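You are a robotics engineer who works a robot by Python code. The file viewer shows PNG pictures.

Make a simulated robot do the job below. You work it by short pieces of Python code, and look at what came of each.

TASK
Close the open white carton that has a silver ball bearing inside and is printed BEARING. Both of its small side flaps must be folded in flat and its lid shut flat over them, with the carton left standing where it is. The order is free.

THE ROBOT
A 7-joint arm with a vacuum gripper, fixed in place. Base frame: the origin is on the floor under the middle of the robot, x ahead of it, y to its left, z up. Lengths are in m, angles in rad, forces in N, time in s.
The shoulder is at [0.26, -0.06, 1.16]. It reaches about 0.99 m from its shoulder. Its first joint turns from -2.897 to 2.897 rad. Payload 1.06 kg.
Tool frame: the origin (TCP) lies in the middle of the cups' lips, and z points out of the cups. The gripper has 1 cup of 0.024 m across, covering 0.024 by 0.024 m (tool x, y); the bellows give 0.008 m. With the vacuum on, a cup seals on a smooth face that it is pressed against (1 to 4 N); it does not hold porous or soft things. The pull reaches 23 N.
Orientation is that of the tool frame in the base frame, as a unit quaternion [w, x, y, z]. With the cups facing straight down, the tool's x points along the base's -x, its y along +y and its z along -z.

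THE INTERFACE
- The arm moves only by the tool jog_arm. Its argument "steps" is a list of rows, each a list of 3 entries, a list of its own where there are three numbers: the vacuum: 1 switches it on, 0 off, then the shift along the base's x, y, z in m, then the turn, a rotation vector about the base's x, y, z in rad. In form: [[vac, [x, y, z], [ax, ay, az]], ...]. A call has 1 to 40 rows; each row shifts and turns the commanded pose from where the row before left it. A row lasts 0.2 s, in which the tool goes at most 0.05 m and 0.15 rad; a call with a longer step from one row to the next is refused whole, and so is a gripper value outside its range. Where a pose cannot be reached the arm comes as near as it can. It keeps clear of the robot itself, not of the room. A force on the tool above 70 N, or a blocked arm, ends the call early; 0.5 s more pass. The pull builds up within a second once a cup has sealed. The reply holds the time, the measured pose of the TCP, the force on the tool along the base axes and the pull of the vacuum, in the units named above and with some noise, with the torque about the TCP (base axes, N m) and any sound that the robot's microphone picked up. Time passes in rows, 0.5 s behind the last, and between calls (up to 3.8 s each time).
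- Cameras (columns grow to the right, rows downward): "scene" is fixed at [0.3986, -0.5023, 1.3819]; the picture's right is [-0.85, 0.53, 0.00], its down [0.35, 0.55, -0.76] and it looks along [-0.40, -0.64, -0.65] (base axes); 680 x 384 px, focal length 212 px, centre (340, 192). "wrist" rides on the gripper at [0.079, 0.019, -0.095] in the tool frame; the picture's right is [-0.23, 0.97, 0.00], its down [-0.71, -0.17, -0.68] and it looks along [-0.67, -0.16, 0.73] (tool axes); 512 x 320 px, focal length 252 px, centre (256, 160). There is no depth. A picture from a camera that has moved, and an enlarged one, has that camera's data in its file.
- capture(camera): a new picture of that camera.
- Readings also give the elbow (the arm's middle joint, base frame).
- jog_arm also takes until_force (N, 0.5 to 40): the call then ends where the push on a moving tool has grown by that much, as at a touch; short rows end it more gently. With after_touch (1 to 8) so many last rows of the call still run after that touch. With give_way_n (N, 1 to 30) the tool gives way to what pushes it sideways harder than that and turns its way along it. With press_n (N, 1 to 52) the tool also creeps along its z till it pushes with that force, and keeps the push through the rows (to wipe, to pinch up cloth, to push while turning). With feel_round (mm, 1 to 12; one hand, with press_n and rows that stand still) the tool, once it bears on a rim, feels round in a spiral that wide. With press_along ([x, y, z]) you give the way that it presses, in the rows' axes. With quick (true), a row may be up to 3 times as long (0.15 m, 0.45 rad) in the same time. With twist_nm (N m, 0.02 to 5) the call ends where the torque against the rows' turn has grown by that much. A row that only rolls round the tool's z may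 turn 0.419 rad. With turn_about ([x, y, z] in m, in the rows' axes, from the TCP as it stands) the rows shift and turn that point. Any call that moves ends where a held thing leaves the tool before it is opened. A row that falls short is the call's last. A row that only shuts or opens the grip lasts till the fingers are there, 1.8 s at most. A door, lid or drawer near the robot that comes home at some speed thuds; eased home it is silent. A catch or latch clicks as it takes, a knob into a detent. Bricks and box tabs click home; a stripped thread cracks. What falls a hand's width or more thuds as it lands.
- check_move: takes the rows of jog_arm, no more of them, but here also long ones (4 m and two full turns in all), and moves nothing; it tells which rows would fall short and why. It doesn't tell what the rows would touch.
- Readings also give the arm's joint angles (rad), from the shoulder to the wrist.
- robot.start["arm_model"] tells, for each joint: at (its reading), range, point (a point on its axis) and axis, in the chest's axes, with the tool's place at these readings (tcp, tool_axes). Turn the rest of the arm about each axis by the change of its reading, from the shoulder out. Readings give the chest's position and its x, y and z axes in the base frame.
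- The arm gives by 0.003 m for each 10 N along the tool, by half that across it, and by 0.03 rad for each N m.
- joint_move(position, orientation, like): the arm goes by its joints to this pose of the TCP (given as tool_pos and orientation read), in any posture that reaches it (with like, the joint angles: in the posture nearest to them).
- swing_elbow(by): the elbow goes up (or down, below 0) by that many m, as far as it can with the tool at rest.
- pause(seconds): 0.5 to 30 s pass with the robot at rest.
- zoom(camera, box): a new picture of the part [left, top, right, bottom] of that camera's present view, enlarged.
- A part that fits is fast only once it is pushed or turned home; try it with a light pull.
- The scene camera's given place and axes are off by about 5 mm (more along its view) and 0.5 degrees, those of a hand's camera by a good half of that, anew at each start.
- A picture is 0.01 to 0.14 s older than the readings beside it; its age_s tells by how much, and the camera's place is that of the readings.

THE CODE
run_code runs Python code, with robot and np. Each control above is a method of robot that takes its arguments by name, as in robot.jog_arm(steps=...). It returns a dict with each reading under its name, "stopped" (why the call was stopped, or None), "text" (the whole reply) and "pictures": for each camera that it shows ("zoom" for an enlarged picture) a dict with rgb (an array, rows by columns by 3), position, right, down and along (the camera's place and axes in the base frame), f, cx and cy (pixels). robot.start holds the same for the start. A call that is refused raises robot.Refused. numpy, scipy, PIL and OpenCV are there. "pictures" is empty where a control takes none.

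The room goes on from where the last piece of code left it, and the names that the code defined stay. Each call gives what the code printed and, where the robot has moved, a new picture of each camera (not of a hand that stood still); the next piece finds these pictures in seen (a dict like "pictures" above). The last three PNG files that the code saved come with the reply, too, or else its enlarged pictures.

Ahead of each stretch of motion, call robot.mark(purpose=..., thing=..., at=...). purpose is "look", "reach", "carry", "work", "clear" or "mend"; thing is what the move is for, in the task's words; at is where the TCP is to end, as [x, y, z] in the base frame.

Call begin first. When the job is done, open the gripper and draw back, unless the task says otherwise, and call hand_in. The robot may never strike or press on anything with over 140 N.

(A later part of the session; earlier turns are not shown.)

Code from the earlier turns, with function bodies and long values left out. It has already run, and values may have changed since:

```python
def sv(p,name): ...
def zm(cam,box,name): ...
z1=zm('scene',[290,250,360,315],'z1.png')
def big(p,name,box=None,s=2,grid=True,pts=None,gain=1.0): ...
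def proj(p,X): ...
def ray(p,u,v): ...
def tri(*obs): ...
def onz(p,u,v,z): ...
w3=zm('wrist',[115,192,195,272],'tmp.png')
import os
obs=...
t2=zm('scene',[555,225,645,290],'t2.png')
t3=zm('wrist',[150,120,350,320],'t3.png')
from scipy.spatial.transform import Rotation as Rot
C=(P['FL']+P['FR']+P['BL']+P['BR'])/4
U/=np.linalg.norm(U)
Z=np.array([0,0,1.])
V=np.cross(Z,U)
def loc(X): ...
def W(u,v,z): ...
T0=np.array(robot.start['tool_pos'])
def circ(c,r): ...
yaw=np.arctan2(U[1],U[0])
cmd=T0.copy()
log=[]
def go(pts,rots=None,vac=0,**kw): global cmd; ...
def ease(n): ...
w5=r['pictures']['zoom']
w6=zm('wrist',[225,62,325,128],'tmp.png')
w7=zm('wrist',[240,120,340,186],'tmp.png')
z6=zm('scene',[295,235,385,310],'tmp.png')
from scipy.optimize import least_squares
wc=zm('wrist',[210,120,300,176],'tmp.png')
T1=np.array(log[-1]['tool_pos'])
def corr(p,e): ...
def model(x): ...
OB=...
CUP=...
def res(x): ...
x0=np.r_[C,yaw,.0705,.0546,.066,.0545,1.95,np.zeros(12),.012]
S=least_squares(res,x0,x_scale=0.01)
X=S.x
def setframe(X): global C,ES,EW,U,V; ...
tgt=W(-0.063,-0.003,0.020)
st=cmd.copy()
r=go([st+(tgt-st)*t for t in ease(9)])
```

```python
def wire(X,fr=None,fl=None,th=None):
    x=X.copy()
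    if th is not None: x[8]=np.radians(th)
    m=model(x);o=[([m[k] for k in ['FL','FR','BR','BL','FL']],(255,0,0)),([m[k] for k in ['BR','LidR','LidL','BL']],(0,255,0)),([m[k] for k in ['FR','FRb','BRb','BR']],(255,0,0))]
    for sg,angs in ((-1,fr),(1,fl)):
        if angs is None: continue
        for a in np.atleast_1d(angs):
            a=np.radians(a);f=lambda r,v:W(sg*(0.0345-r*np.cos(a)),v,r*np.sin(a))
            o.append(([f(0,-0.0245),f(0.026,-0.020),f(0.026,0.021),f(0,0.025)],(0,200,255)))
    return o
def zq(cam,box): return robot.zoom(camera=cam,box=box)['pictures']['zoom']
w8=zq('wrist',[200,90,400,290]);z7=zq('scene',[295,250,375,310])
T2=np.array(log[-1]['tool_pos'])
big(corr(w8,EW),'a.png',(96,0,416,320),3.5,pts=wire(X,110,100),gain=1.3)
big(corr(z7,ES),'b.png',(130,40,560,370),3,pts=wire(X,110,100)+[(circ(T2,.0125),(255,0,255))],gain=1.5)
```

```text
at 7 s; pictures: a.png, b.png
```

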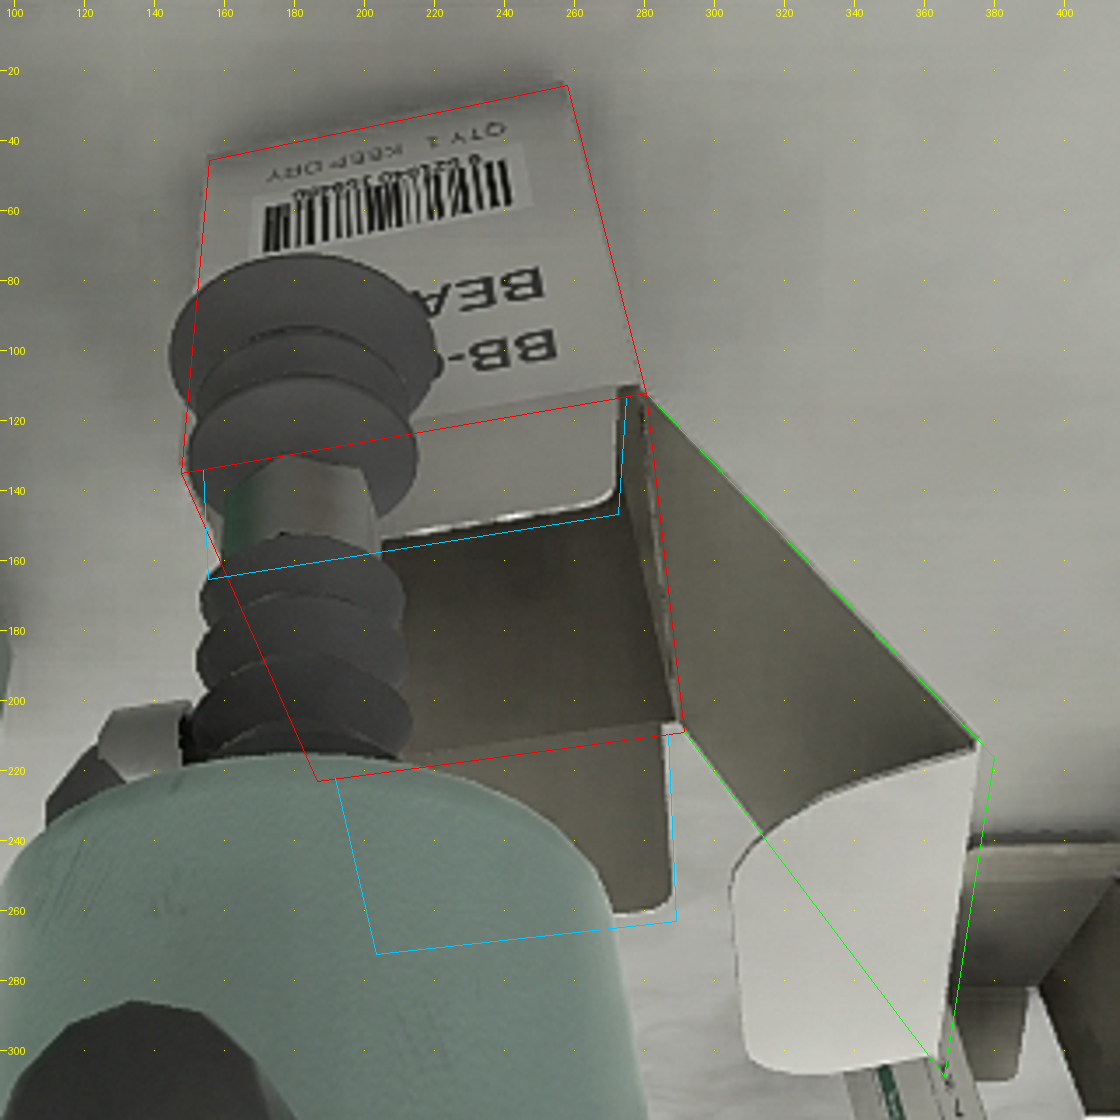

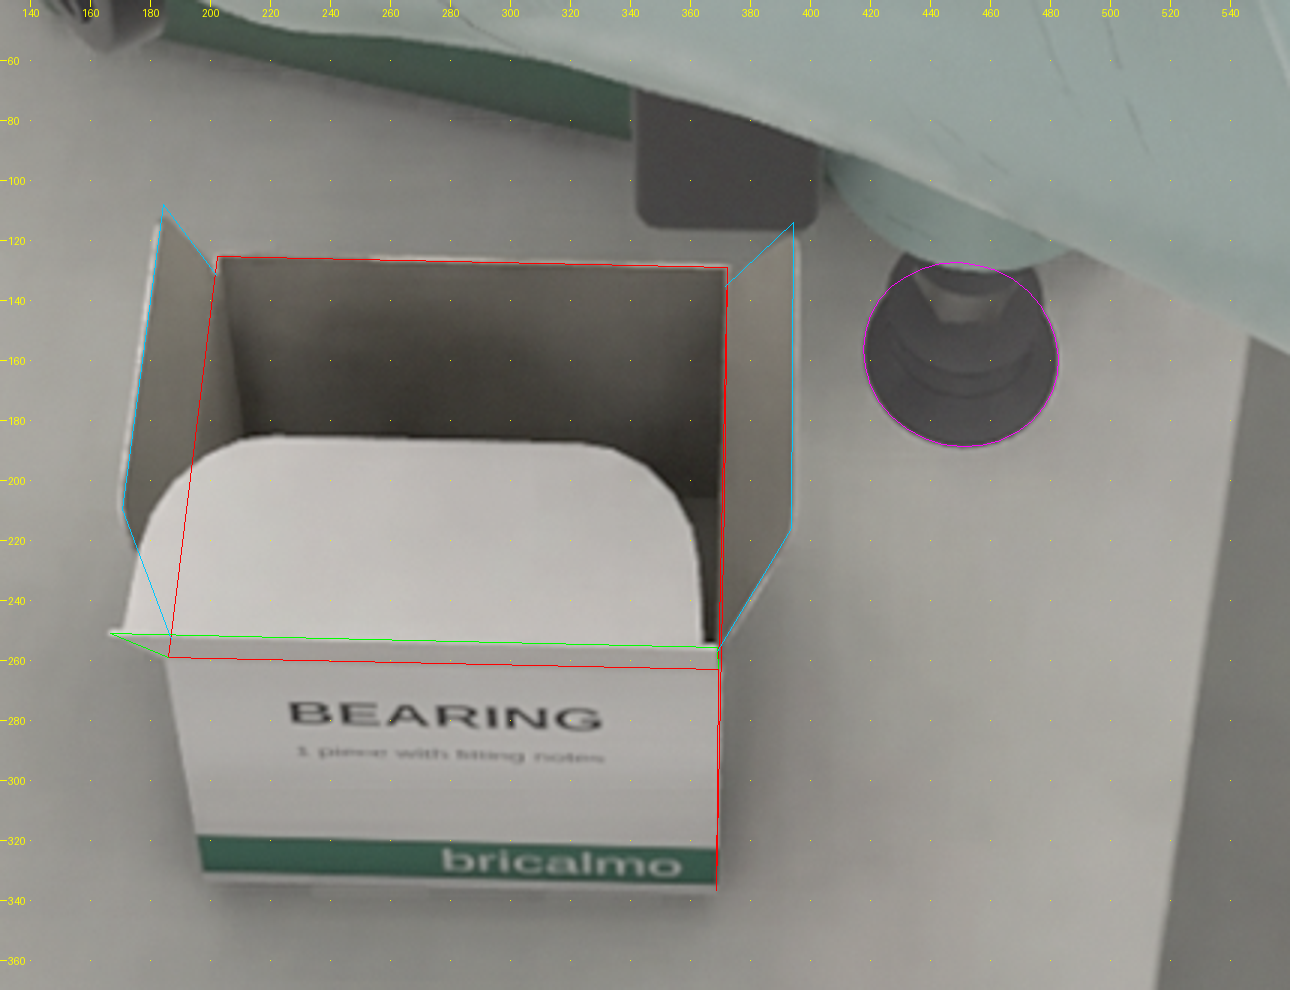

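```python
OB+=[('w',w8,'BRb',(257.7,24)),('w',w8,'FRb',(153.5,45.5)),('w',w8,'BR',(279,110)),('w',w8,'BL',(290,206.5)),('w',w8,'LidR',(376,211)),('w',w8,'LidL',(364,304))]
CUP+=[('s',z7,T2,{'l':417.7,'r':482.5,'b':189}),('w',wc,T1,{'l':114.5,'r':387.5,'t':87})]
S=least_squares(res,X,x_scale=0.01);X=S.x;print(X);print(S.fun.round(1));setframe(X)
off=np.array([0.002,0.0005,-0.0005])  # command minus measured
def Wc(u,v,z): return W(u,v,z)+off
print(loc(cmd-off))
def flap_path(sg,v,uend,zend):
    o=[]
    for a in [112,102,92,82,72,62,52,42,32,23,15]:
        ar=np.radians(a);rr=0.0215
        o.append((0.0345-rr*np.cos(ar)+0.0125,rr*np.sin(ar)+0.0003))
    o+=[(0.022,0.003),(0.017,0.0015)]
    for t in (0.4,0.75,1.0): o.append((0.017+(uend-0.017)*t,0.0015+(zend-0.0015)*t))
    return [Wc(sg*u,v,z) for u,z in o]
pts=[Wc(-0.060,-0.003,0.0203)]+flap_path(-1,-0.003,0.006,-0.003)
robot.mark(purpose='work',thing='near side flap of the BEARING carton',at=[float(x) for x in pts[-1]])
r=go(pts+[pts[-1]]*2)
def views(fr=None,fl=None,th=None,wb=[170,70,430,320]):
    global wl,zl
    wl=zq('wrist',wb);zl=zq('scene',[290,250,370,310])
    T=np.array(log[-1]['tool_pos'])
    big(corr(wl,EW),'a.png',(80,0,432,320),3,pts=wire(X,fr,fl,th),gain=1.3)
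    big(corr(zl,ES),'b.png',(110,40,540,370),2.5,pts=wire(X,fr,fl,th)+[(circ(T,.0125),(255,0,255))],gain=1.5)
views(0,100)
```

```text
[ 0.2825 -0.7509  0.8644 -0.5762  0.0697  0.0549  0.066   0.0543  1.958
 -0.0005 -0.0037  0.008   0.0081  0.0003 -0.0069 -0.0002 -0.0018 -0.0052
  0.003   0.0025 -0.0005  0.0124]
[ 0.1 -0.  -0.6 -0.2 -0.3  0.1 -0.1 -0.4 -0.6 -0.7  0.6 -0.2  0.4 -0.
 -0.   0.2 -0.6  0.5  0.2 -0.5 -0.2  0.6 -0.5  0.2  0.1  0.2  0.8 -0.1
  0.7  0.3  0.7 -0.5 -0.4 -0.2 -1.1 -0.2 -0.3  1.3 -0.1  0.3 -0.7 -1.2
 -1.1  0.4  0.9 -0.4 -0.  -0.2  1.4 -0.4  0.6  0.2  0.5  0.8  1.6  1.
  0.5  0.7  0.3 -0.4  0.2  0.2  0.3 -1.2 -0.9 -0.6  4.4  4.8  2.6  0.2
  0.1 -0.5 -0.4 -1.2 -0.4 -0.1 -0.7  1.   0.9  0.  -0.8 -0.1 -0.6 -1.3
  0.6  0.5 -0.1  2.1]
[-0.0646 -0.004   0.0221]
clock: 10.9
tool_pos: [0.2762, -0.749, 0.8615]
orientation: [-0.001, 0.286, 0.958, 0.0]
force: [0.4, 0.2, 0.4]
mean force: [-0.05, 0.38, -0.2]
moment: [0.02, 0.0, 0.0]
pull: 0.0
joint angles: [1.414, 1.168, -0.066, 1.169, 0.084, 0.806, -0.92]
elbow: [0.3175, -0.4521, 1.2863]
joints allow a turn about the tool's z of: [4.363, -2.793]
chest position: [0.2606, -0.0007, 1.159]
chest axes: [[1.0, 0.0, -0.0008], [0.0, 1.0, 0.0016], [0.0008, -0.0016, 1.0]]
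heard: thud
local [-0.0063 -0.0018 -0.0029] cmd [-0.0046 -0.0015 -0.0035]
at 11 s; pictures: scene, wrist, a.png, b.png
```

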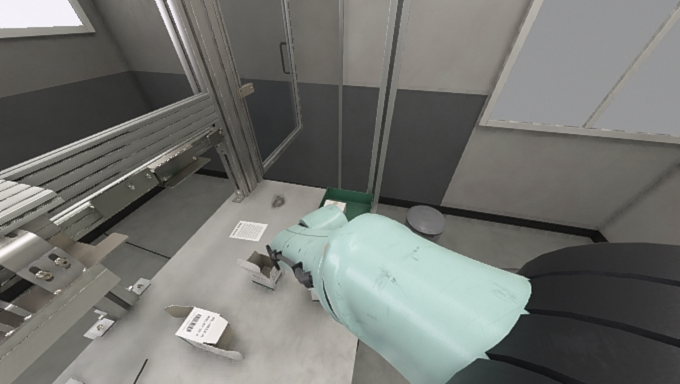

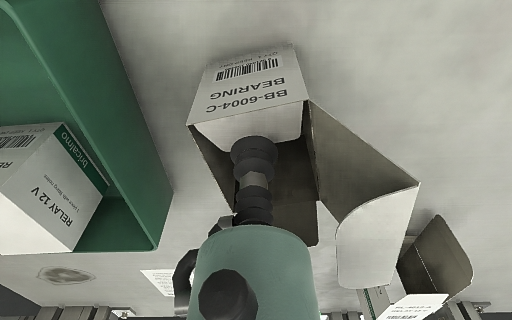

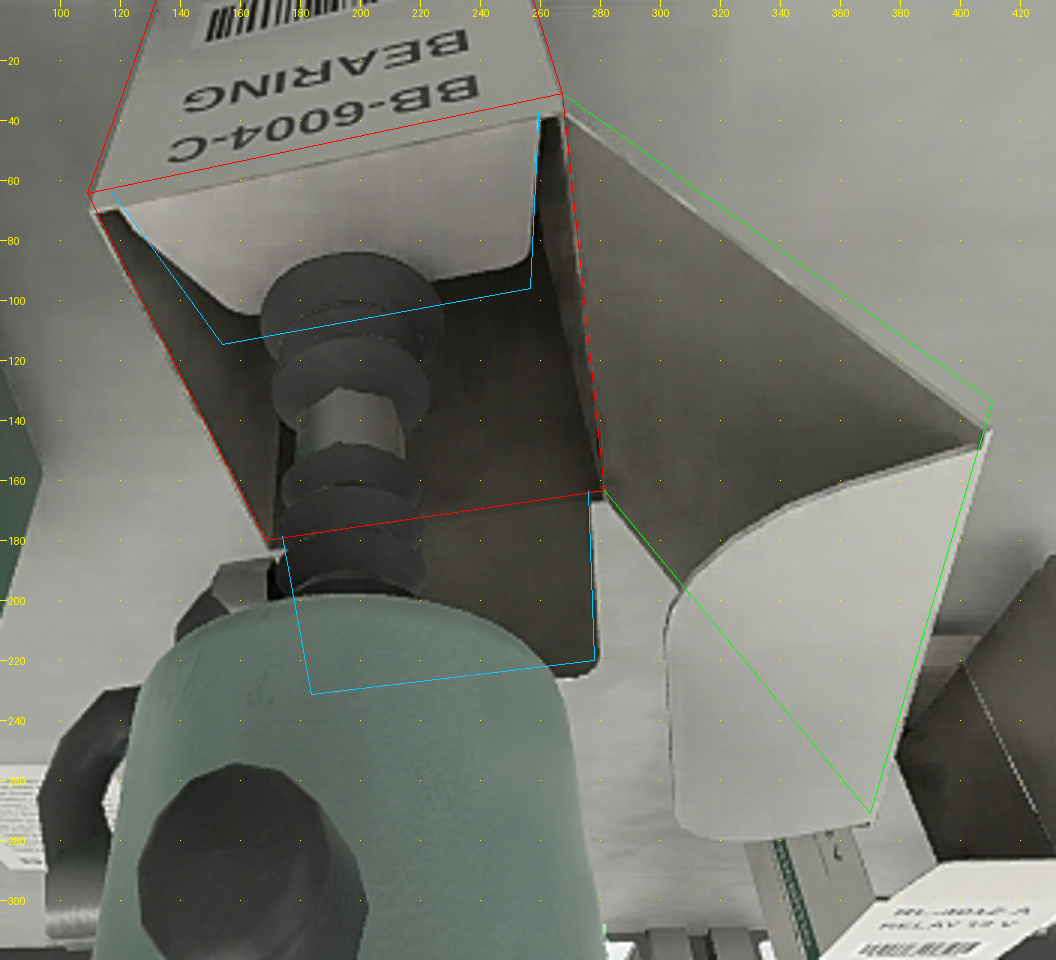

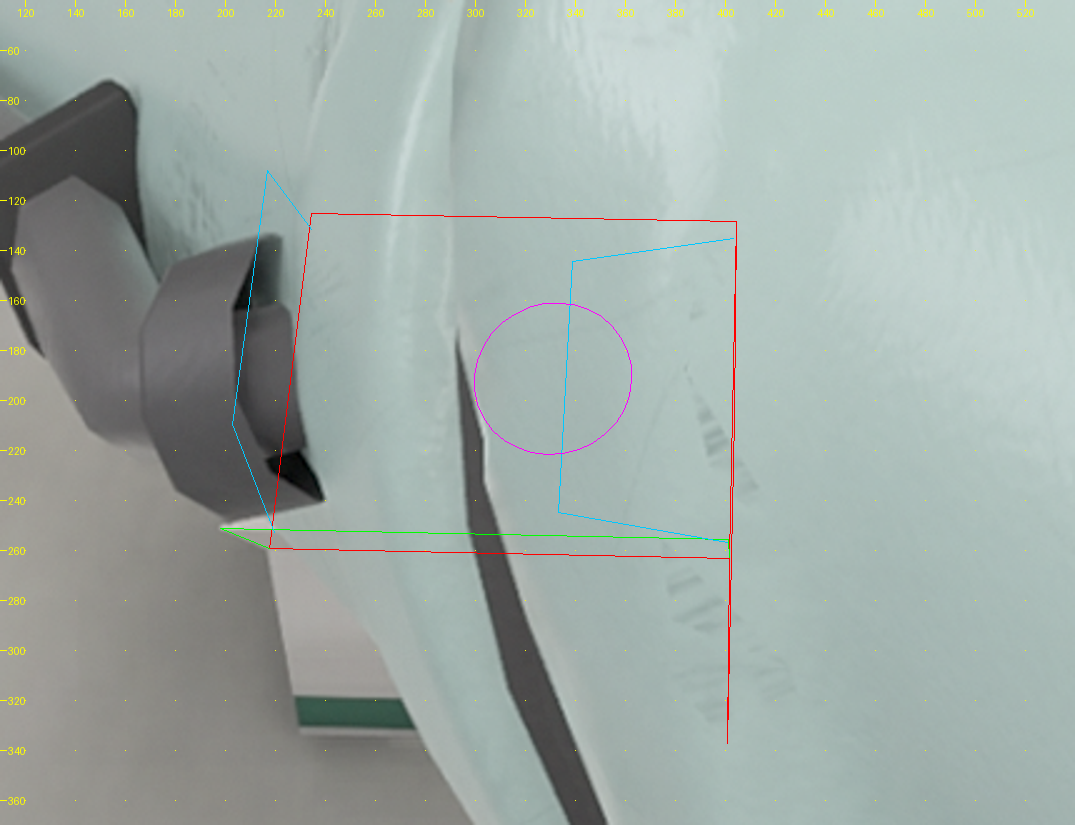

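```python
w9=wl;T3=np.array(log[-1]['tool_pos'])
pts=[Wc(u,-0.004,z) for u,z in [(-0.006,-0.001),(-0.006,0.004),(-0.005,0.012),(-0.002,0.022),(0.002,0.030),(0.006,0.034)]]
robot.mark(purpose='reach',thing='far side flap of the BEARING carton',at=[float(x) for x in W(0.058,-0.004,0.021)])
r=go(pts)
w10=zq('wrist',[150,0,430,260])
big(corr(w10,EW),'a.png',(80,0,432,320),3,pts=wire(X,[0,20,40],100),gain=1.3)
```

```text
clock: 12.6
tool_pos: [0.2858, -0.7555, 0.898]
orientation: [-0.001, 0.286, 0.958, 0.0]
force: [0.2, 1.4, 0.0]
moment: [-0.01, -0.03, 0.01]
pull: 0.0
joint angles: [1.401, 1.121, -0.068, 1.154, 0.079, 0.869, -0.902]
elbow: [0.3205, -0.4432, 1.3017]
joints allow a turn about the tool's z of: [4.363, -2.793]
chest position: [0.2606, -0.0007, 1.159]
chest axes: [[1.0, 0.0, -0.0008], [0.0, 1.0, 0.0016], [0.0008, -0.0016, 1.0]]
local [ 0.0053 -0.002   0.0336] cmd [ 0.0074 -0.0025  0.0335]
at 13 s; pictures: scene, wrist, a.png
```

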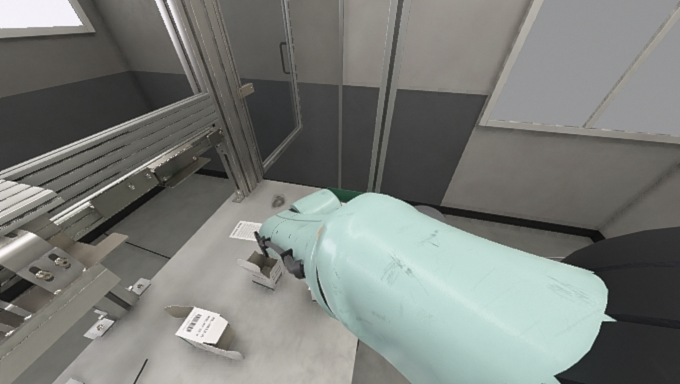

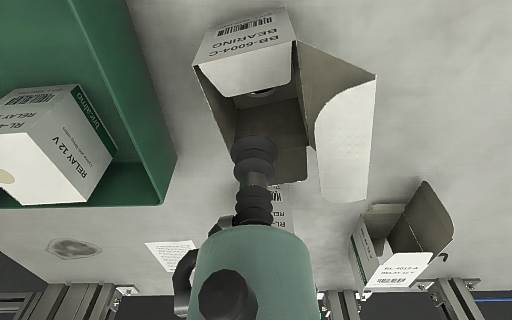

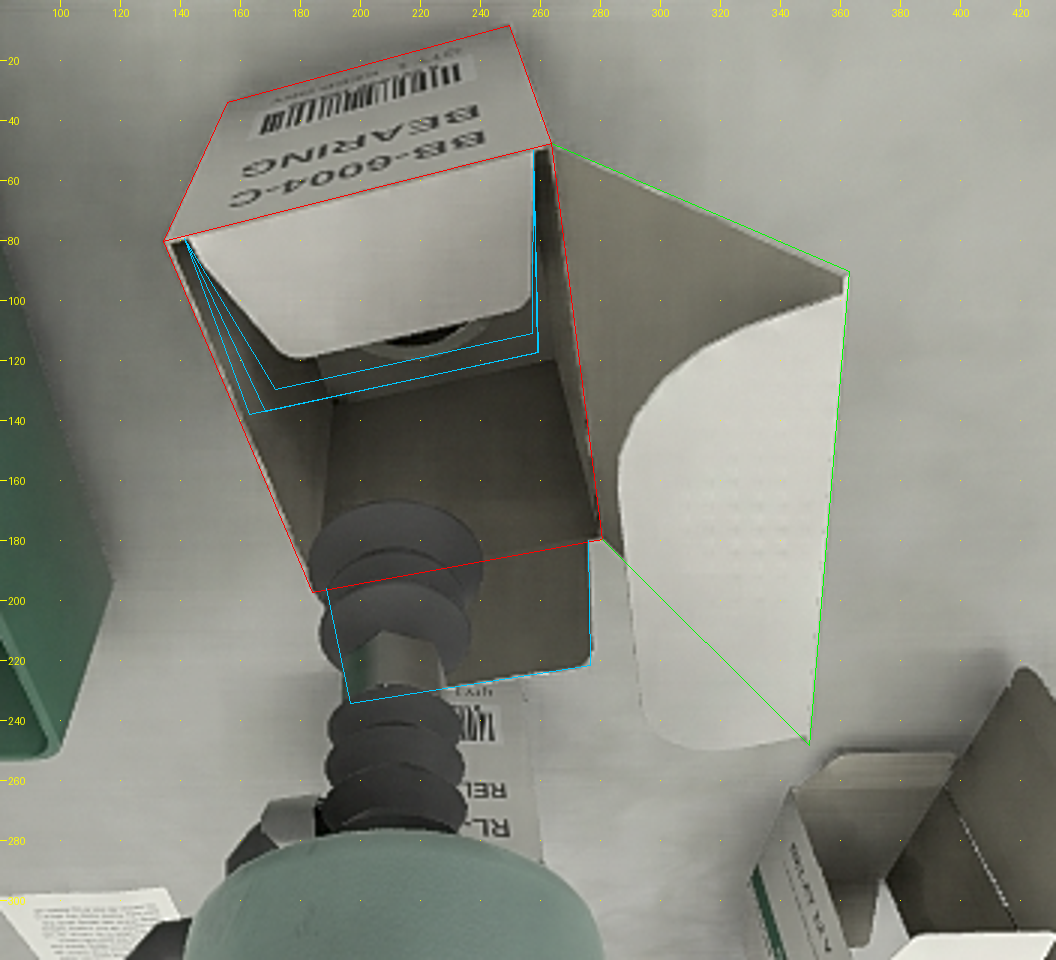

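```python
w11=zq('wrist',[185,25,315,106])
big(corr(w11,EW),'a.png',None,2.5,pts=wire(X,[0,-10,-20,-30],100),gain=1.3)
big(w11,'b.png',None,2.5,gain=1.3)
big(w9,'c.png',(100,20,300,130),6,gain=1.3)
for p in (w10,w11,seen['wrist']): print(p['position'],p['along'])
```

```text
[ 0.2297 -0.6966  0.9918] [ 0.4663 -0.498  -0.7311]
[ 0.2297 -0.6966  0.9918] [ 0.4663 -0.498  -0.7311]
[ 0.2297 -0.6966  0.9918] [ 0.4663 -0.498  -0.7311]
at 13 s; pictures: a.png, b.png, c.png
```

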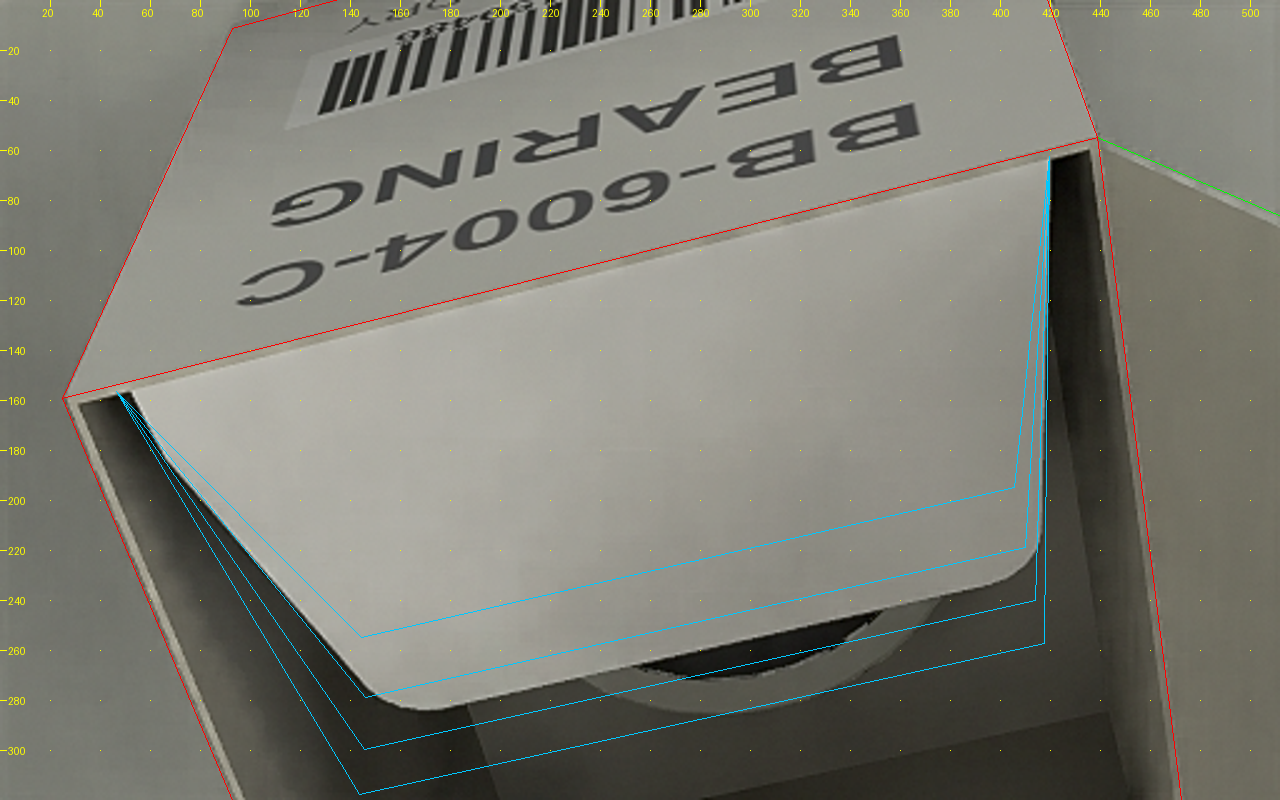

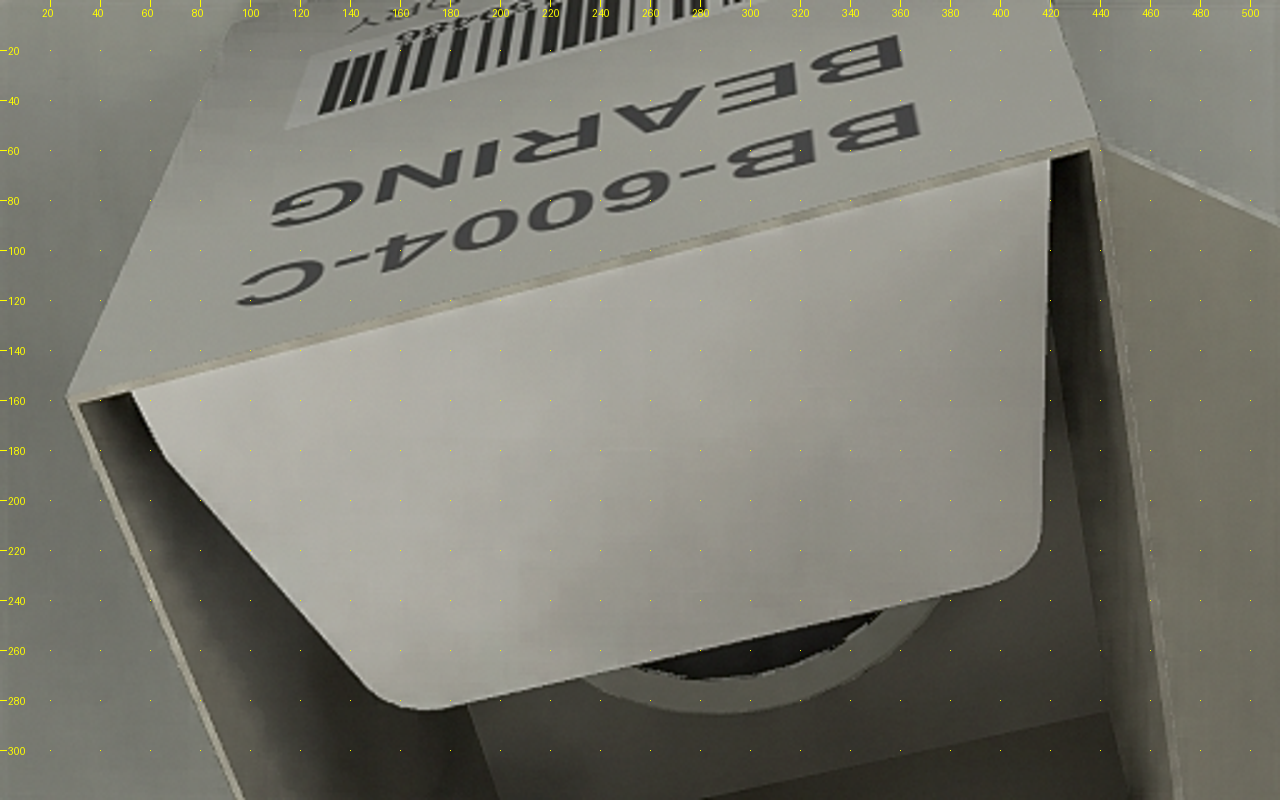

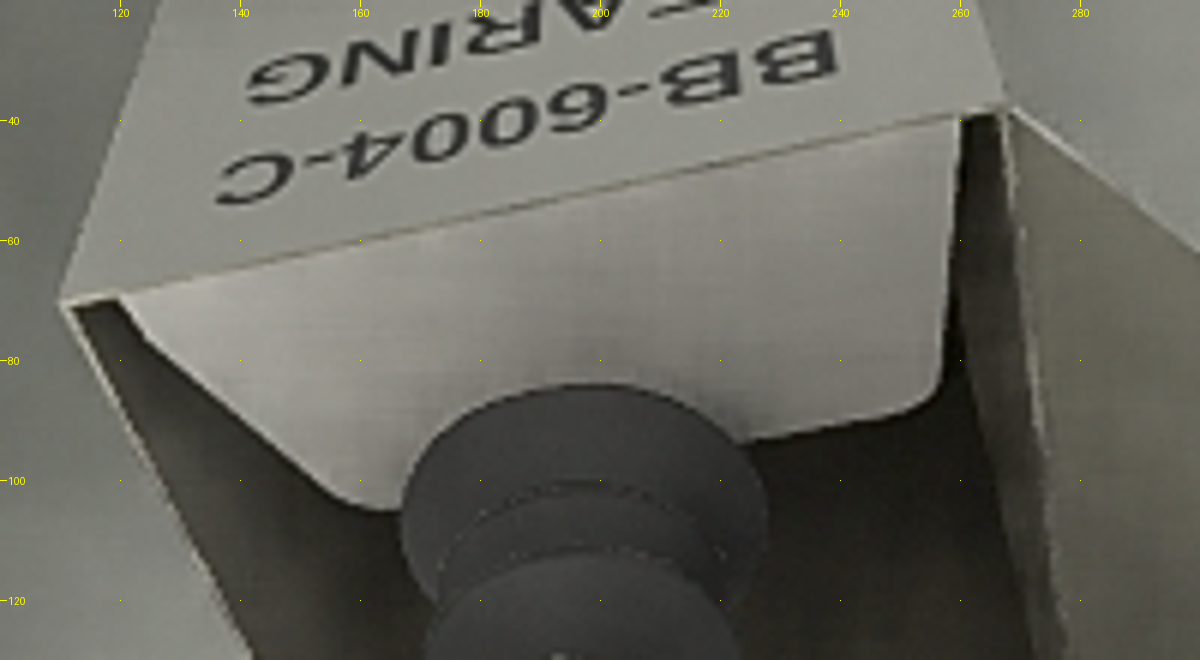

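```python
r=robot.pause(seconds=4);log.append(r);print(r['text'])
w12=zq('wrist',[185,25,315,106])
print(w12['position'],w12['along'])
big(corr(w12,EW),'a.png',None,2.5,pts=wire(X,[0,-10,-20,-30],100),gain=1.3)
# flap angle while the cup was on it (camera shift fitted to the carton)
def fitshift(p,ob):
    m=model(X)
    def f(d):
        q=corr(p,EW);q['position']=q['position']+d
        return np.concatenate([proj(q,m[k])-uv for k,uv in ob.items()])
    s=least_squares(f,np.zeros(3),x_scale=.001);q=corr(p,EW);q['position']=q['position']+s.x
    print('cam shift uvz',s.x@U,s.x@V,s.x[2],'res',s.fun.round(1));return q
q9=fitshift(w9,{'FR':(109.7,70),'BR':(268,36.7),'BL':(281.5,166),'FL':(170,183),'LidR':(410,143),'LidL':(371,274.5)})
big(q9,'b.png',(100,20,300,130),6,pts=wire(X,[0,-10,-20,-30],100),gain=1.3)
```

```text
clock: 16.6
tool_pos: [0.2858, -0.7559, 0.8978]
orientation: [-0.001, 0.286, 0.958, 0.0]
force: [-0.1, 0.7, -0.6]
mean force: [0.11, -0.01, 0.05]
moment: [-0.01, -0.02, -0.01]
pull: 0.1
joint angles: [1.401, 1.122, -0.066, 1.152, 0.079, 0.869, -0.902]
elbow: [0.3241, -0.4457, 1.3054]
chest position: [0.2606, -0.0007, 1.159]
chest axes: [[1.0, 0.0, -0.0008], [0.0, 1.0, 0.0016], [0.0008, -0.0016, 1.0]]
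[ 0.2297 -0.6969  0.9916] [ 0.4664 -0.4979 -0.7311]
cam shift uvz -0.0017282121545462463 8.358768672552482e-05 -0.0006493863649978303 res [ 0.8 -0.2 -0.   0.1  0.5  0.9 -0.6  0.2  0.2 -0.8 -1.1  0.7]
at 17 s; pictures: scene, wrist, a.png, b.png
```

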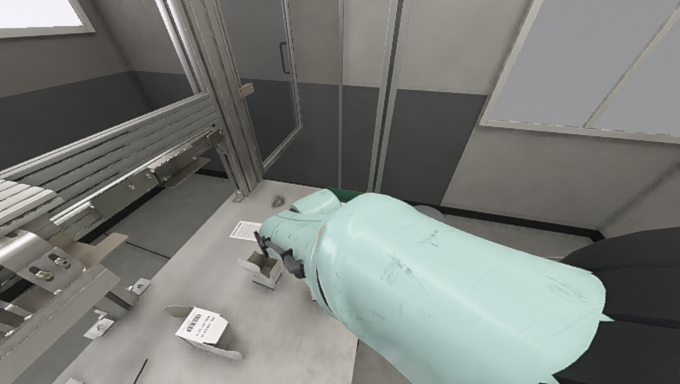

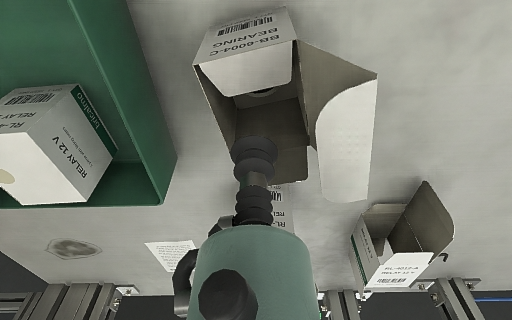

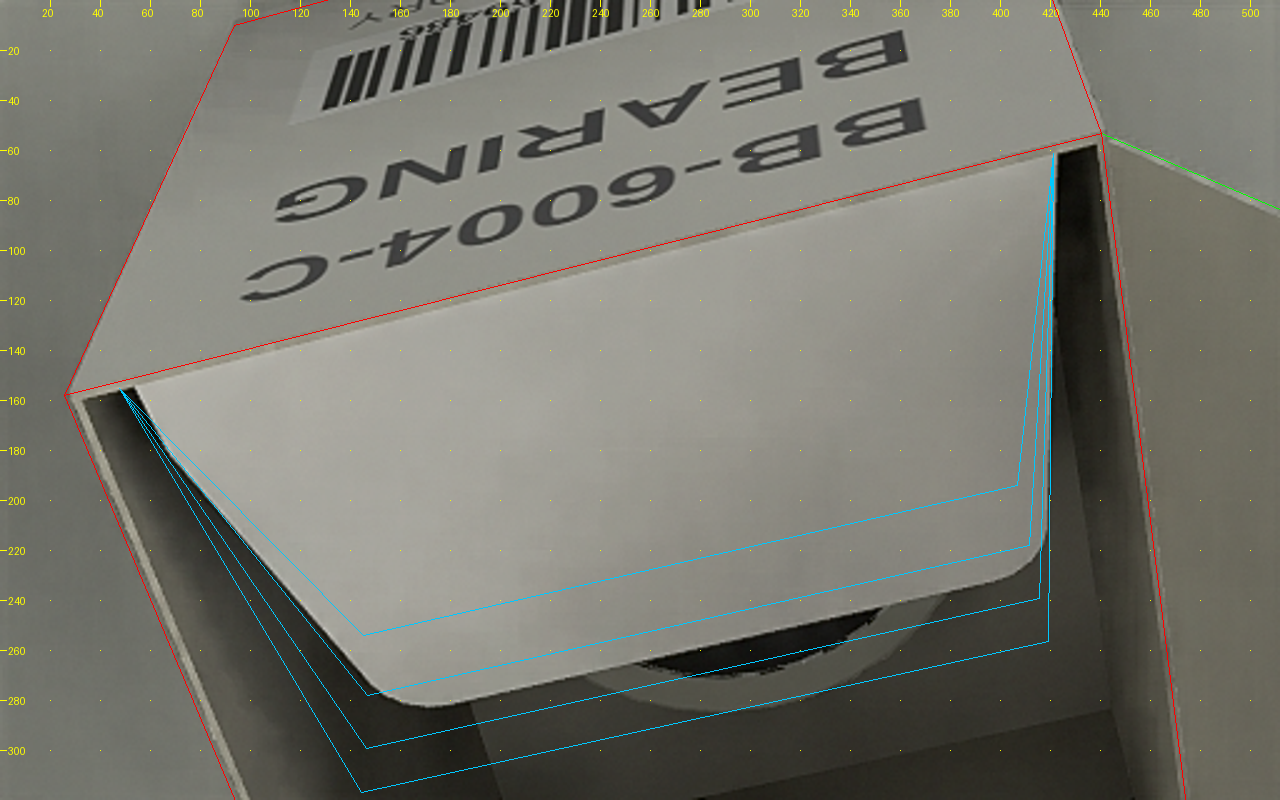

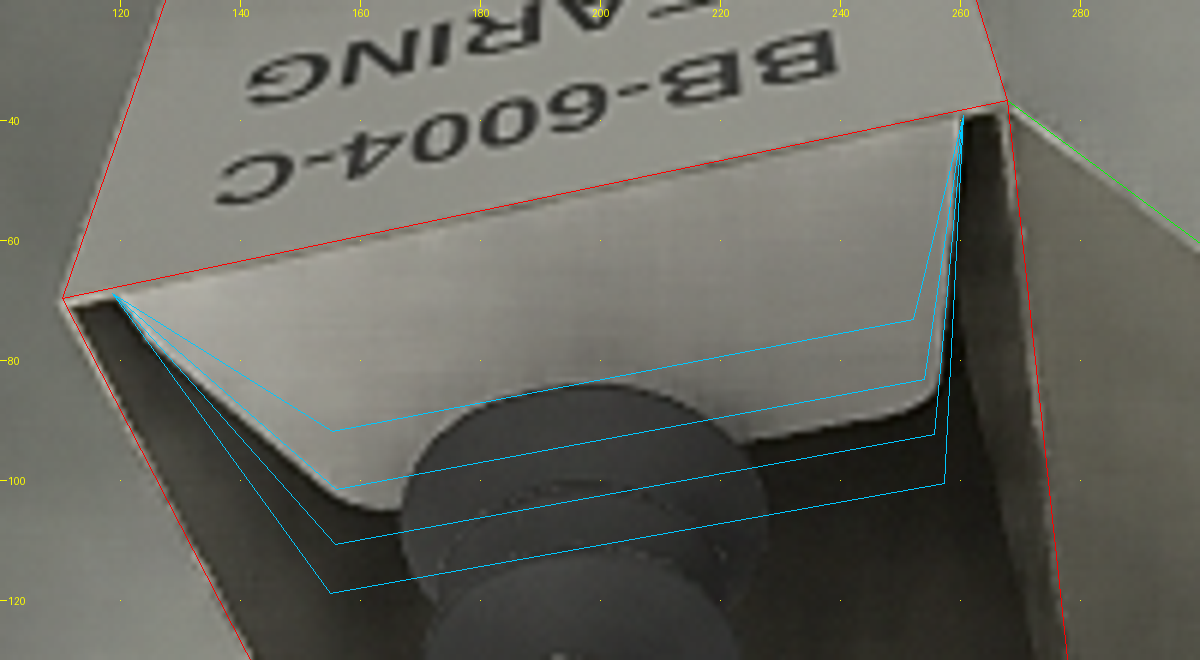

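```python
def totool(p,T,yw):
    R=Rot.from_rotvec([0,0,-yw]).as_matrix();q=dict(p)
    q['position']=R@(p['position']-T)
    for k in ('right','down','along'): q[k]=R@p[k]
    return q
a=totool(corr(t2,ES),T0,0);b=totool(corr(z7,ES),T2,yaw);c=totool(corr(z6,ES),T1,yaw);d=totool(corr(robot.start['pictures']['wrist'],EW),T0,0)
print('box corner',tri((a,347,309),(b,343,116),(c,328,55)))
print('flange screw',tri((a,576,181),(c,458,14)))
# profile of the cup from the wrist picture
cs=[(circ(np.array([0,0,h]),rr),col) for h,rr,col in [(0.0003,.0124,(255,0,0)),(0.0065,.0096,(255,128,0)),(0.0125,.0098,(255,255,0)),(0.029,.0078,(0,255,255)),(0.056,.0205,(0,255,0))]]
big(totool(corr(t3,EW),T0,0),'a.png',(150,0,380,240),4.5,pts=cs,gain=1.7)
big(a,'b.png',(90,40,520,360),2.8,pts=cs,gain=1.7)
```

```text
box corner (array([0.0402, 0.0155, 0.0549]), [0.001, 0.0001, 0.0009])
flange screw (array([-0.005 ,  0.0231,  0.0874]), [0.002, 0.002])
at 17 s; pictures: a.png, b.png
```

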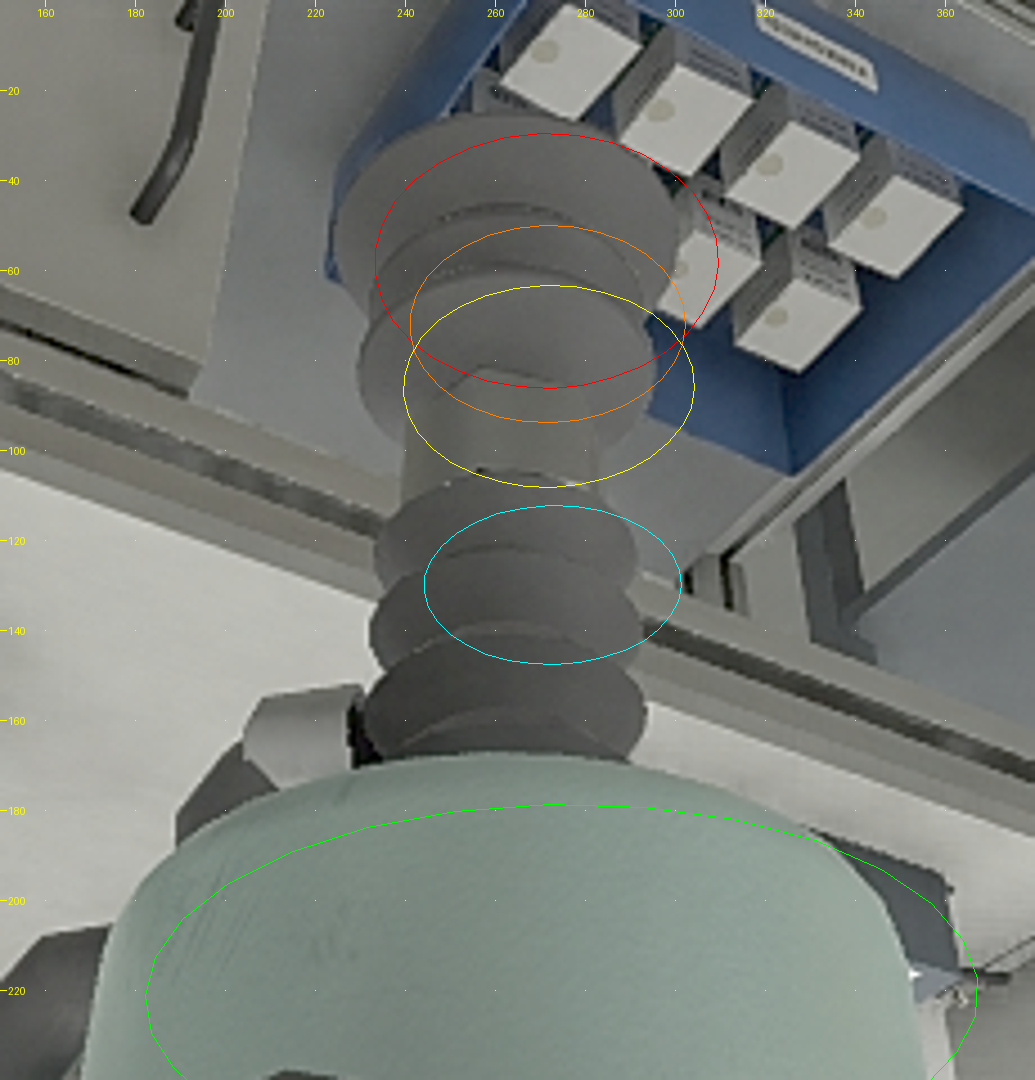

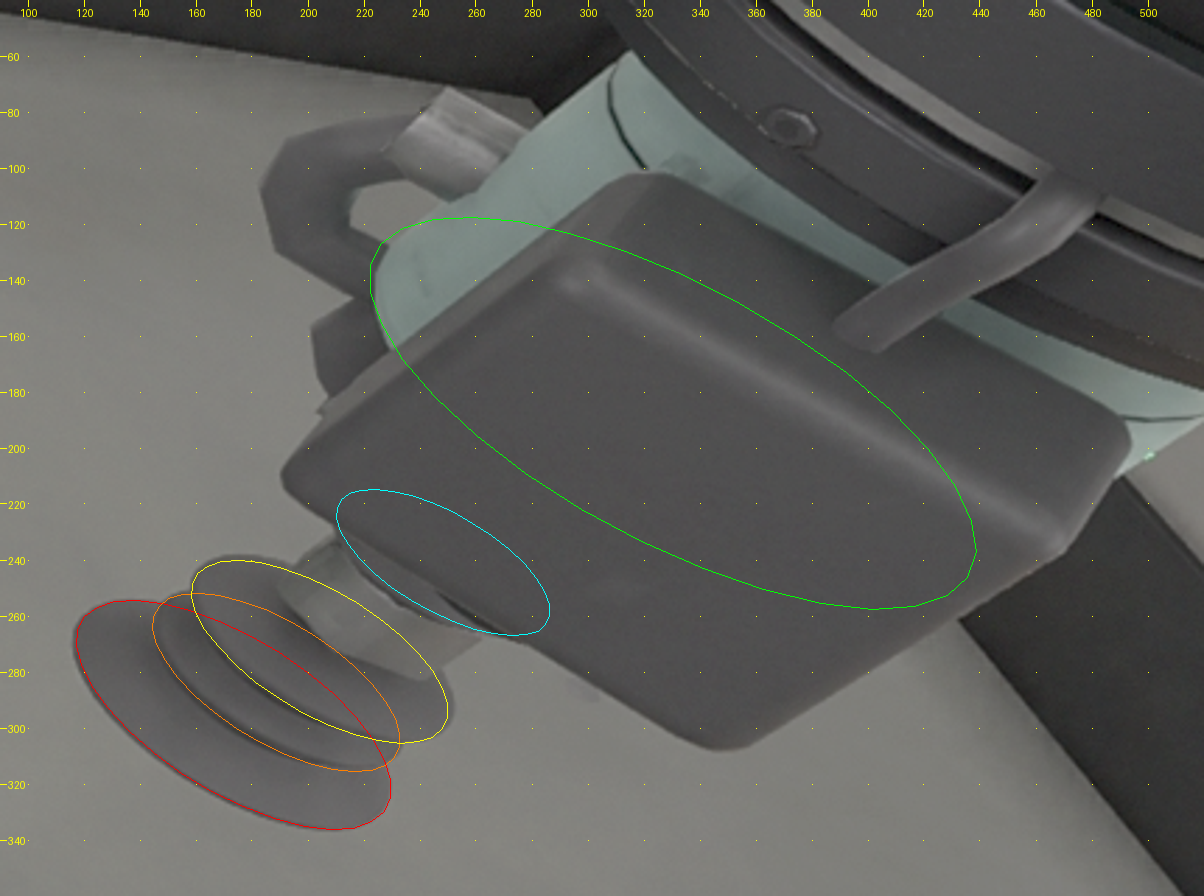

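```python
def Rt(r):
    q=r['orientation'];return Rot.from_quat([q[1],q[2],q[3],q[0]]).as_matrix()
for r,p in [(robot.start,w3),(log[0],w6),(log[1],w8),(log[2],w9),(log[3],w11),(log[4],w12)]:
    R=Rt(r);print(R.T@(p['position']-np.array(r['tool_pos'])),R.T@p['along'],R.T@p['right'])
# refit with the wrist camera tied to the tool reading
NOM=np.array([0.079,0.019,-0.095])
def tie(p,r):
    q=dict(p);q['position']=np.array(r['tool_pos'])+Rt(r)@NOM;return q
rr={id(w3):0,id(t3):0,id(w6):1,id(w7):1,id(wc):1,id(w8):2,id(w9):3,id(w10):4,id(w11):4,id(t2):0,id(z6):1,id(z7):2}
RS=[robot.start]+log[:4]
OB2=OB+[('w',w9,k,v) for k,v in {'FR':(109.7,70),'BR':(268,36.7),'BL':(281.5,166),'FL':(170,183),'LidR':(410,143),'LidL':(371,274.5)}.items()]+[('w',w11,'FR',(26.5,159)),('w',w11,'BR',(439.5,55.5))]+[('w',w10,k,v) for k,v in {'BL':(280.7,180),'LidR':(362.7,91.5),'LidL':(349.7,247.7),'BRb':(249.7,8.5)}.items()]
def res2(x):
    m=model(x);E={'s':x[9:15],'w':x[15:21]};o=[];D=x[22:].reshape(-1,3)
    def cam(c,p):
        if c=='s': return corr(p,E[c])
        i=rr[id(p)];q=corr(tie(p,RS[i]),E[c]);q['position']=q['position']+D[i];return q
    for c,p,k,uv in OB2: o+=list((proj(cam(c,p),m[k])-uv)/1.2)
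    for c,p,T,ex in CUP:
        q=cam(c,p);uv=np.array([proj(q,Y) for Y in circ(T+D[rr[id(p)]]+Z*0.0003,x[21])])
        e={'l':uv[:,0].min(),'r':uv[:,0].max(),'t':uv[:,1].min(),'b':uv[:,1].max()}
        o+=[(e[k]-v)/0.8 for k,v in ex.items()]
    o+=list(x[9:12]/[.005,.005,.008])+list(x[12:15]/.009)+list(x[15:18]/[.003,.003,.004])+list(x[18:21]/.005)+[(x[21]-.012)/.0005]+list(x[22:]/.0006)
    return np.array(o)
S2=least_squares(res2,np.r_[X,np.zeros(15)],x_scale=0.01)
print(S2.x[:22]);print(S2.x[22:].reshape(-1,3));print(np.sqrt(np.diag(np.linalg.inv(S2.jac.T@S2.jac)))[:22]);print(S2.fun.round(1))
```

```text
[ 0.0817  0.0178 -0.0946] [-0.6646 -0.1619  0.7294] [-0.235   0.972   0.0014]
[ 0.08    0.0202 -0.0955] [-0.6663 -0.1599  0.7283] [-0.2349  0.972  -0.0014]
[ 0.0797  0.019  -0.093 ] [-0.6661 -0.1593  0.7286] [-0.2328  0.9726 -0.0003]
[ 0.0789  0.0186 -0.0946] [-0.6675 -0.1585  0.7275] [-0.2322  0.9727 -0.0013]
[ 0.0794  0.0185 -0.0937] [-0.6644 -0.1604  0.7299] [-0.235   0.972  -0.0003]
[ 0.0794  0.0185 -0.0937] [-0.6644 -0.1603  0.7299] [-0.235   0.972  -0.0005]
[ 0.2825 -0.7495  0.867  -0.5797  0.0694  0.0545  0.0655  0.054   1.9558
 -0.0015 -0.0039  0.0091  0.0071  0.0025 -0.0078  0.0008 -0.0028 -0.007
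 -0.0006  0.0012  0.0044  0.0125]
[[-0.0002 -0.0003 -0.0001]
 [ 0.0008  0.0008  0.0003]
 [ 0.0001  0.0004 -0.0002]
 [-0.0004 -0.0001 -0.    ]
 [-0.0002 -0.0008  0.0001]]
[0.0004 0.0004 0.0006 0.0023 0.0003 0.0002 0.0004 0.0003 0.0034 0.0015
 0.0016 0.0012 0.003  0.0029 0.0019 0.0002 0.0002 0.0006 0.0015 0.0015
 0.002  0.0001]
[ 0.3 -0.4 -0.5 -0.   0.1  0.3 -0.2  0.1 -0.6 -0.7  0.3 -0.   0.5 -0.3
 -0.2  0.1 -0.5  0.7 -0.  -0.6 -0.2  0.3 -0.7 -0.2  0.1  0.3  0.2  0.3
  0.5 -0.   0.4  0.2 -0.1  0.1 -0.7 -0.3 -0.2  0.7 -0.4 -0.2  0.3 -0.4
 -0.3  1.1  1.9 -0.7 -0.6 -0.3  1.7 -0.4  0.1 -0.   0.1 -0.   0.4  0.6
 -0.6 -0.8  0.3 -0.3 -0.2 -0.3  0.3  0.4 -0.5 -0.   0.3 -0.2 -1.   0.4
  0.1  0.6 -0.4 -0.2  0.1 -0.5  0.1 -0.3 -0.2  0.2 -0.1 -0.3  0.5 -0.4
 -0.1 -0.6  0.7 -0.5 -0.  -0.5  0.6  2.1  1.1 -0.2  0.1  0.3 -0.1 -0.6
  0.1 -0.3 -0.8  1.1  0.8  0.3 -0.9  0.3 -0.9 -1.8 -0.1  0.2  0.9  1.
 -0.3 -0.5 -0.2  1.3  1.4  0.5  0.1  0.7 -0.4 -0.7 -0.2 -0.1 -0.3 -1.3
  0.1]
at 17 s; pictures: none, as the robot has not moved
```

```python
S3=least_squares(lambda x:np.r_[res2(x),(x[2]-0.8658)/0.0003],S2.x,x_scale=0.01)
X=S3.x[:22];setframe(X);print(X)
off=cmd-np.array(log[-1]['tool_pos']);print('off',off)
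off=np.array([0.0016,-0.0007,-0.0002])
def fitcam(p,ob):
    # camera shift against the carton -> cup position in the carton's frame
    m=model(X);q0=corr(tie(p,log[-1]),EW)
    def f(d):
        q=dict(q0);q['position']=q0['position']+d
        return np.concatenate([proj(q,m[k])-uv for k,uv in ob.items()])
    s=least_squares(f,np.zeros(3),x_scale=.001);q=dict(q0);q['position']=q0['position']+s.x
    print('cup uvz',loc(np.array(log[-1]['tool_pos'])+s.x),'res',s.fun.round(1));return q
def wc_(p): return corr(tie(p,log[-1]),EW)
pts=[Wc(u,-0.003,z) for u,z in [(0.0068,0.028),(0.007,0.020),(0.007,0.009),(0.007,-0.002),(0.007,-0.012),(0.007,-0.020),(0.0067,-0.0245),(0.0055,-0.026),(0.0035,-0.026),(0.002,-0.026),(0.001,-0.026)]]
robot.mark(purpose='mend',thing='near side flap of the BEARING carton, folded past flat',at=[float(x) for x in pts[-1]])
r=go(pts+[pts[-1]]*2)
w13=zq('wrist',[165,95,335,201])
big(wc_(w13),'a.png',None,2.5,pts=wire(X,[0,-10,-20,-30],100),gain=1.5)
```

```text
[ 0.2828 -0.7498  0.8661 -0.5798  0.0694  0.0547  0.0656  0.0542  1.9551
 -0.0009 -0.0043  0.0085  0.0064  0.001  -0.0074  0.0009 -0.0027 -0.0065
  0.0005  0.0008  0.0041  0.0125]
off [ 0.0015 -0.0011  0.0001]
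clock: 19.2
tool_pos: [0.2826, -0.7539, 0.8407]
orientation: [0.0, 0.286, 0.958, 0.001]
force: [-0.1, 0.7, -0.4]
mean force: [0.12, 0.06, 0.25]
moment: [0.0, -0.02, 0.04]
pull: 0.0
joint angles: [1.41, 1.216, -0.059, 1.127, 0.075, 0.799, -0.906]
elbow: [0.3244, -0.4579, 1.2667]
joints allow a turn about the tool's z of: [4.363, -2.793]
chest position: [0.2606, -0.0007, 1.159]
chest axes: [[1.0, 0.0, -0.0008], [0.0, 1.0, 0.0016], [0.0008, -0.0016, 1.0]]
local [ 0.0021 -0.0035 -0.0254] cmd [ 0.0027 -0.0027 -0.0262]
at 19 s; pictures: scene, wrist, a.png
```

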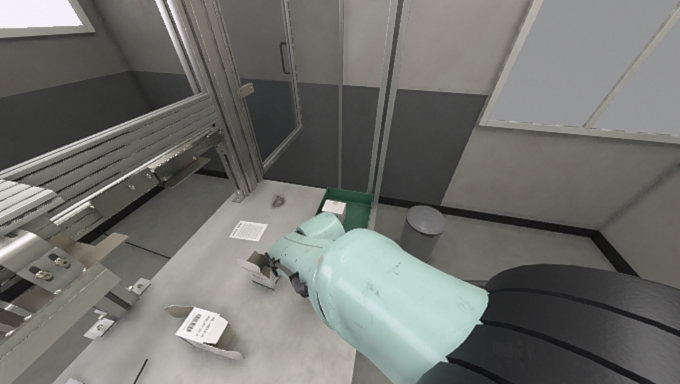

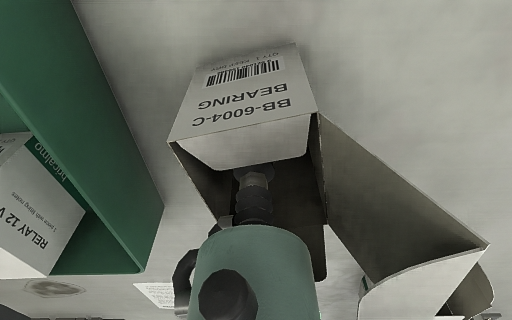

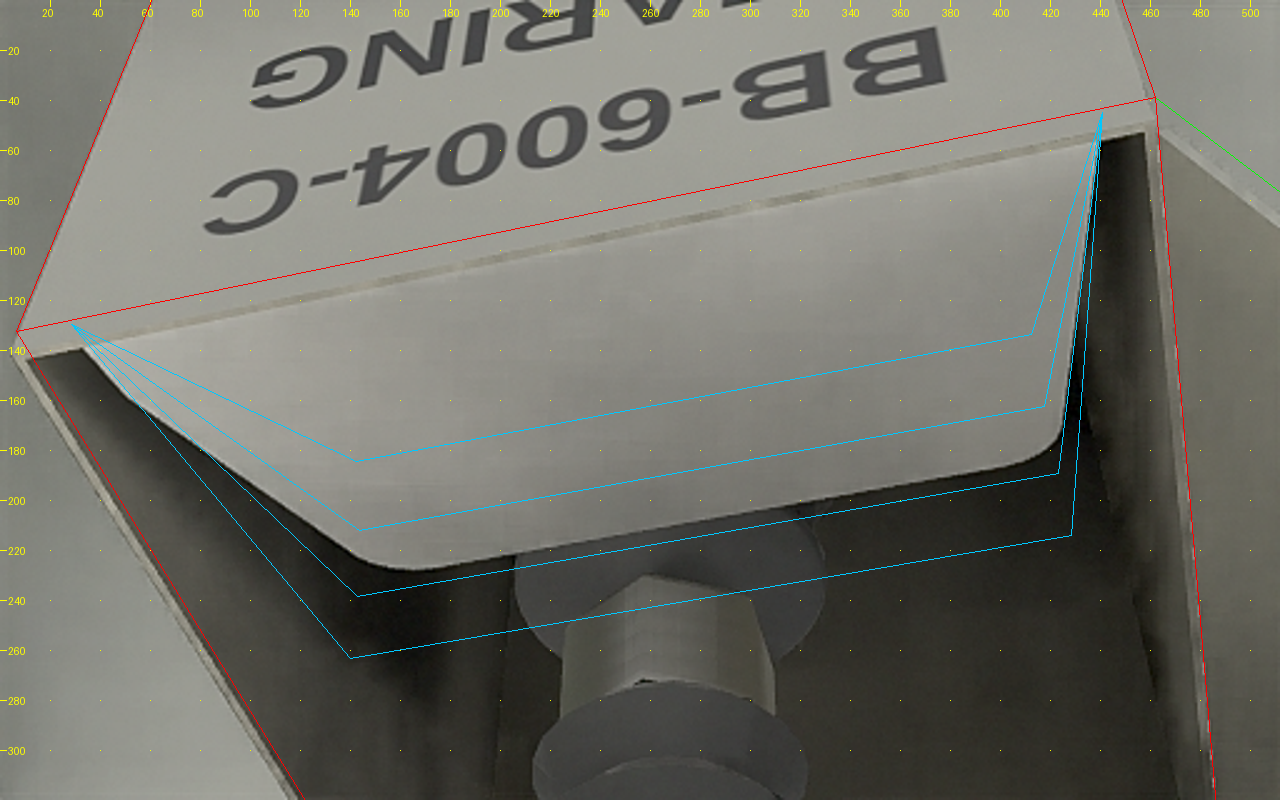

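```python
p=seen['wrist']
big(wc_(p),'b.png',(140,20,512,320),3.5,pts=wire(X,[-15],100),gain=1.5)
q=fitcam(w13,{'FR':(4.5,141),'BR':(461.5,48)})
big(q,'a.png',None,2.5,pts=wire(X,[0,-10,-20,-30],100),gain=1.5)
```

```text
cup uvz [ 0.0016 -0.0033 -0.0263] res [ 0.   0.1 -0.  -0.1]
at 19 s; pictures: b.png, a.png
```

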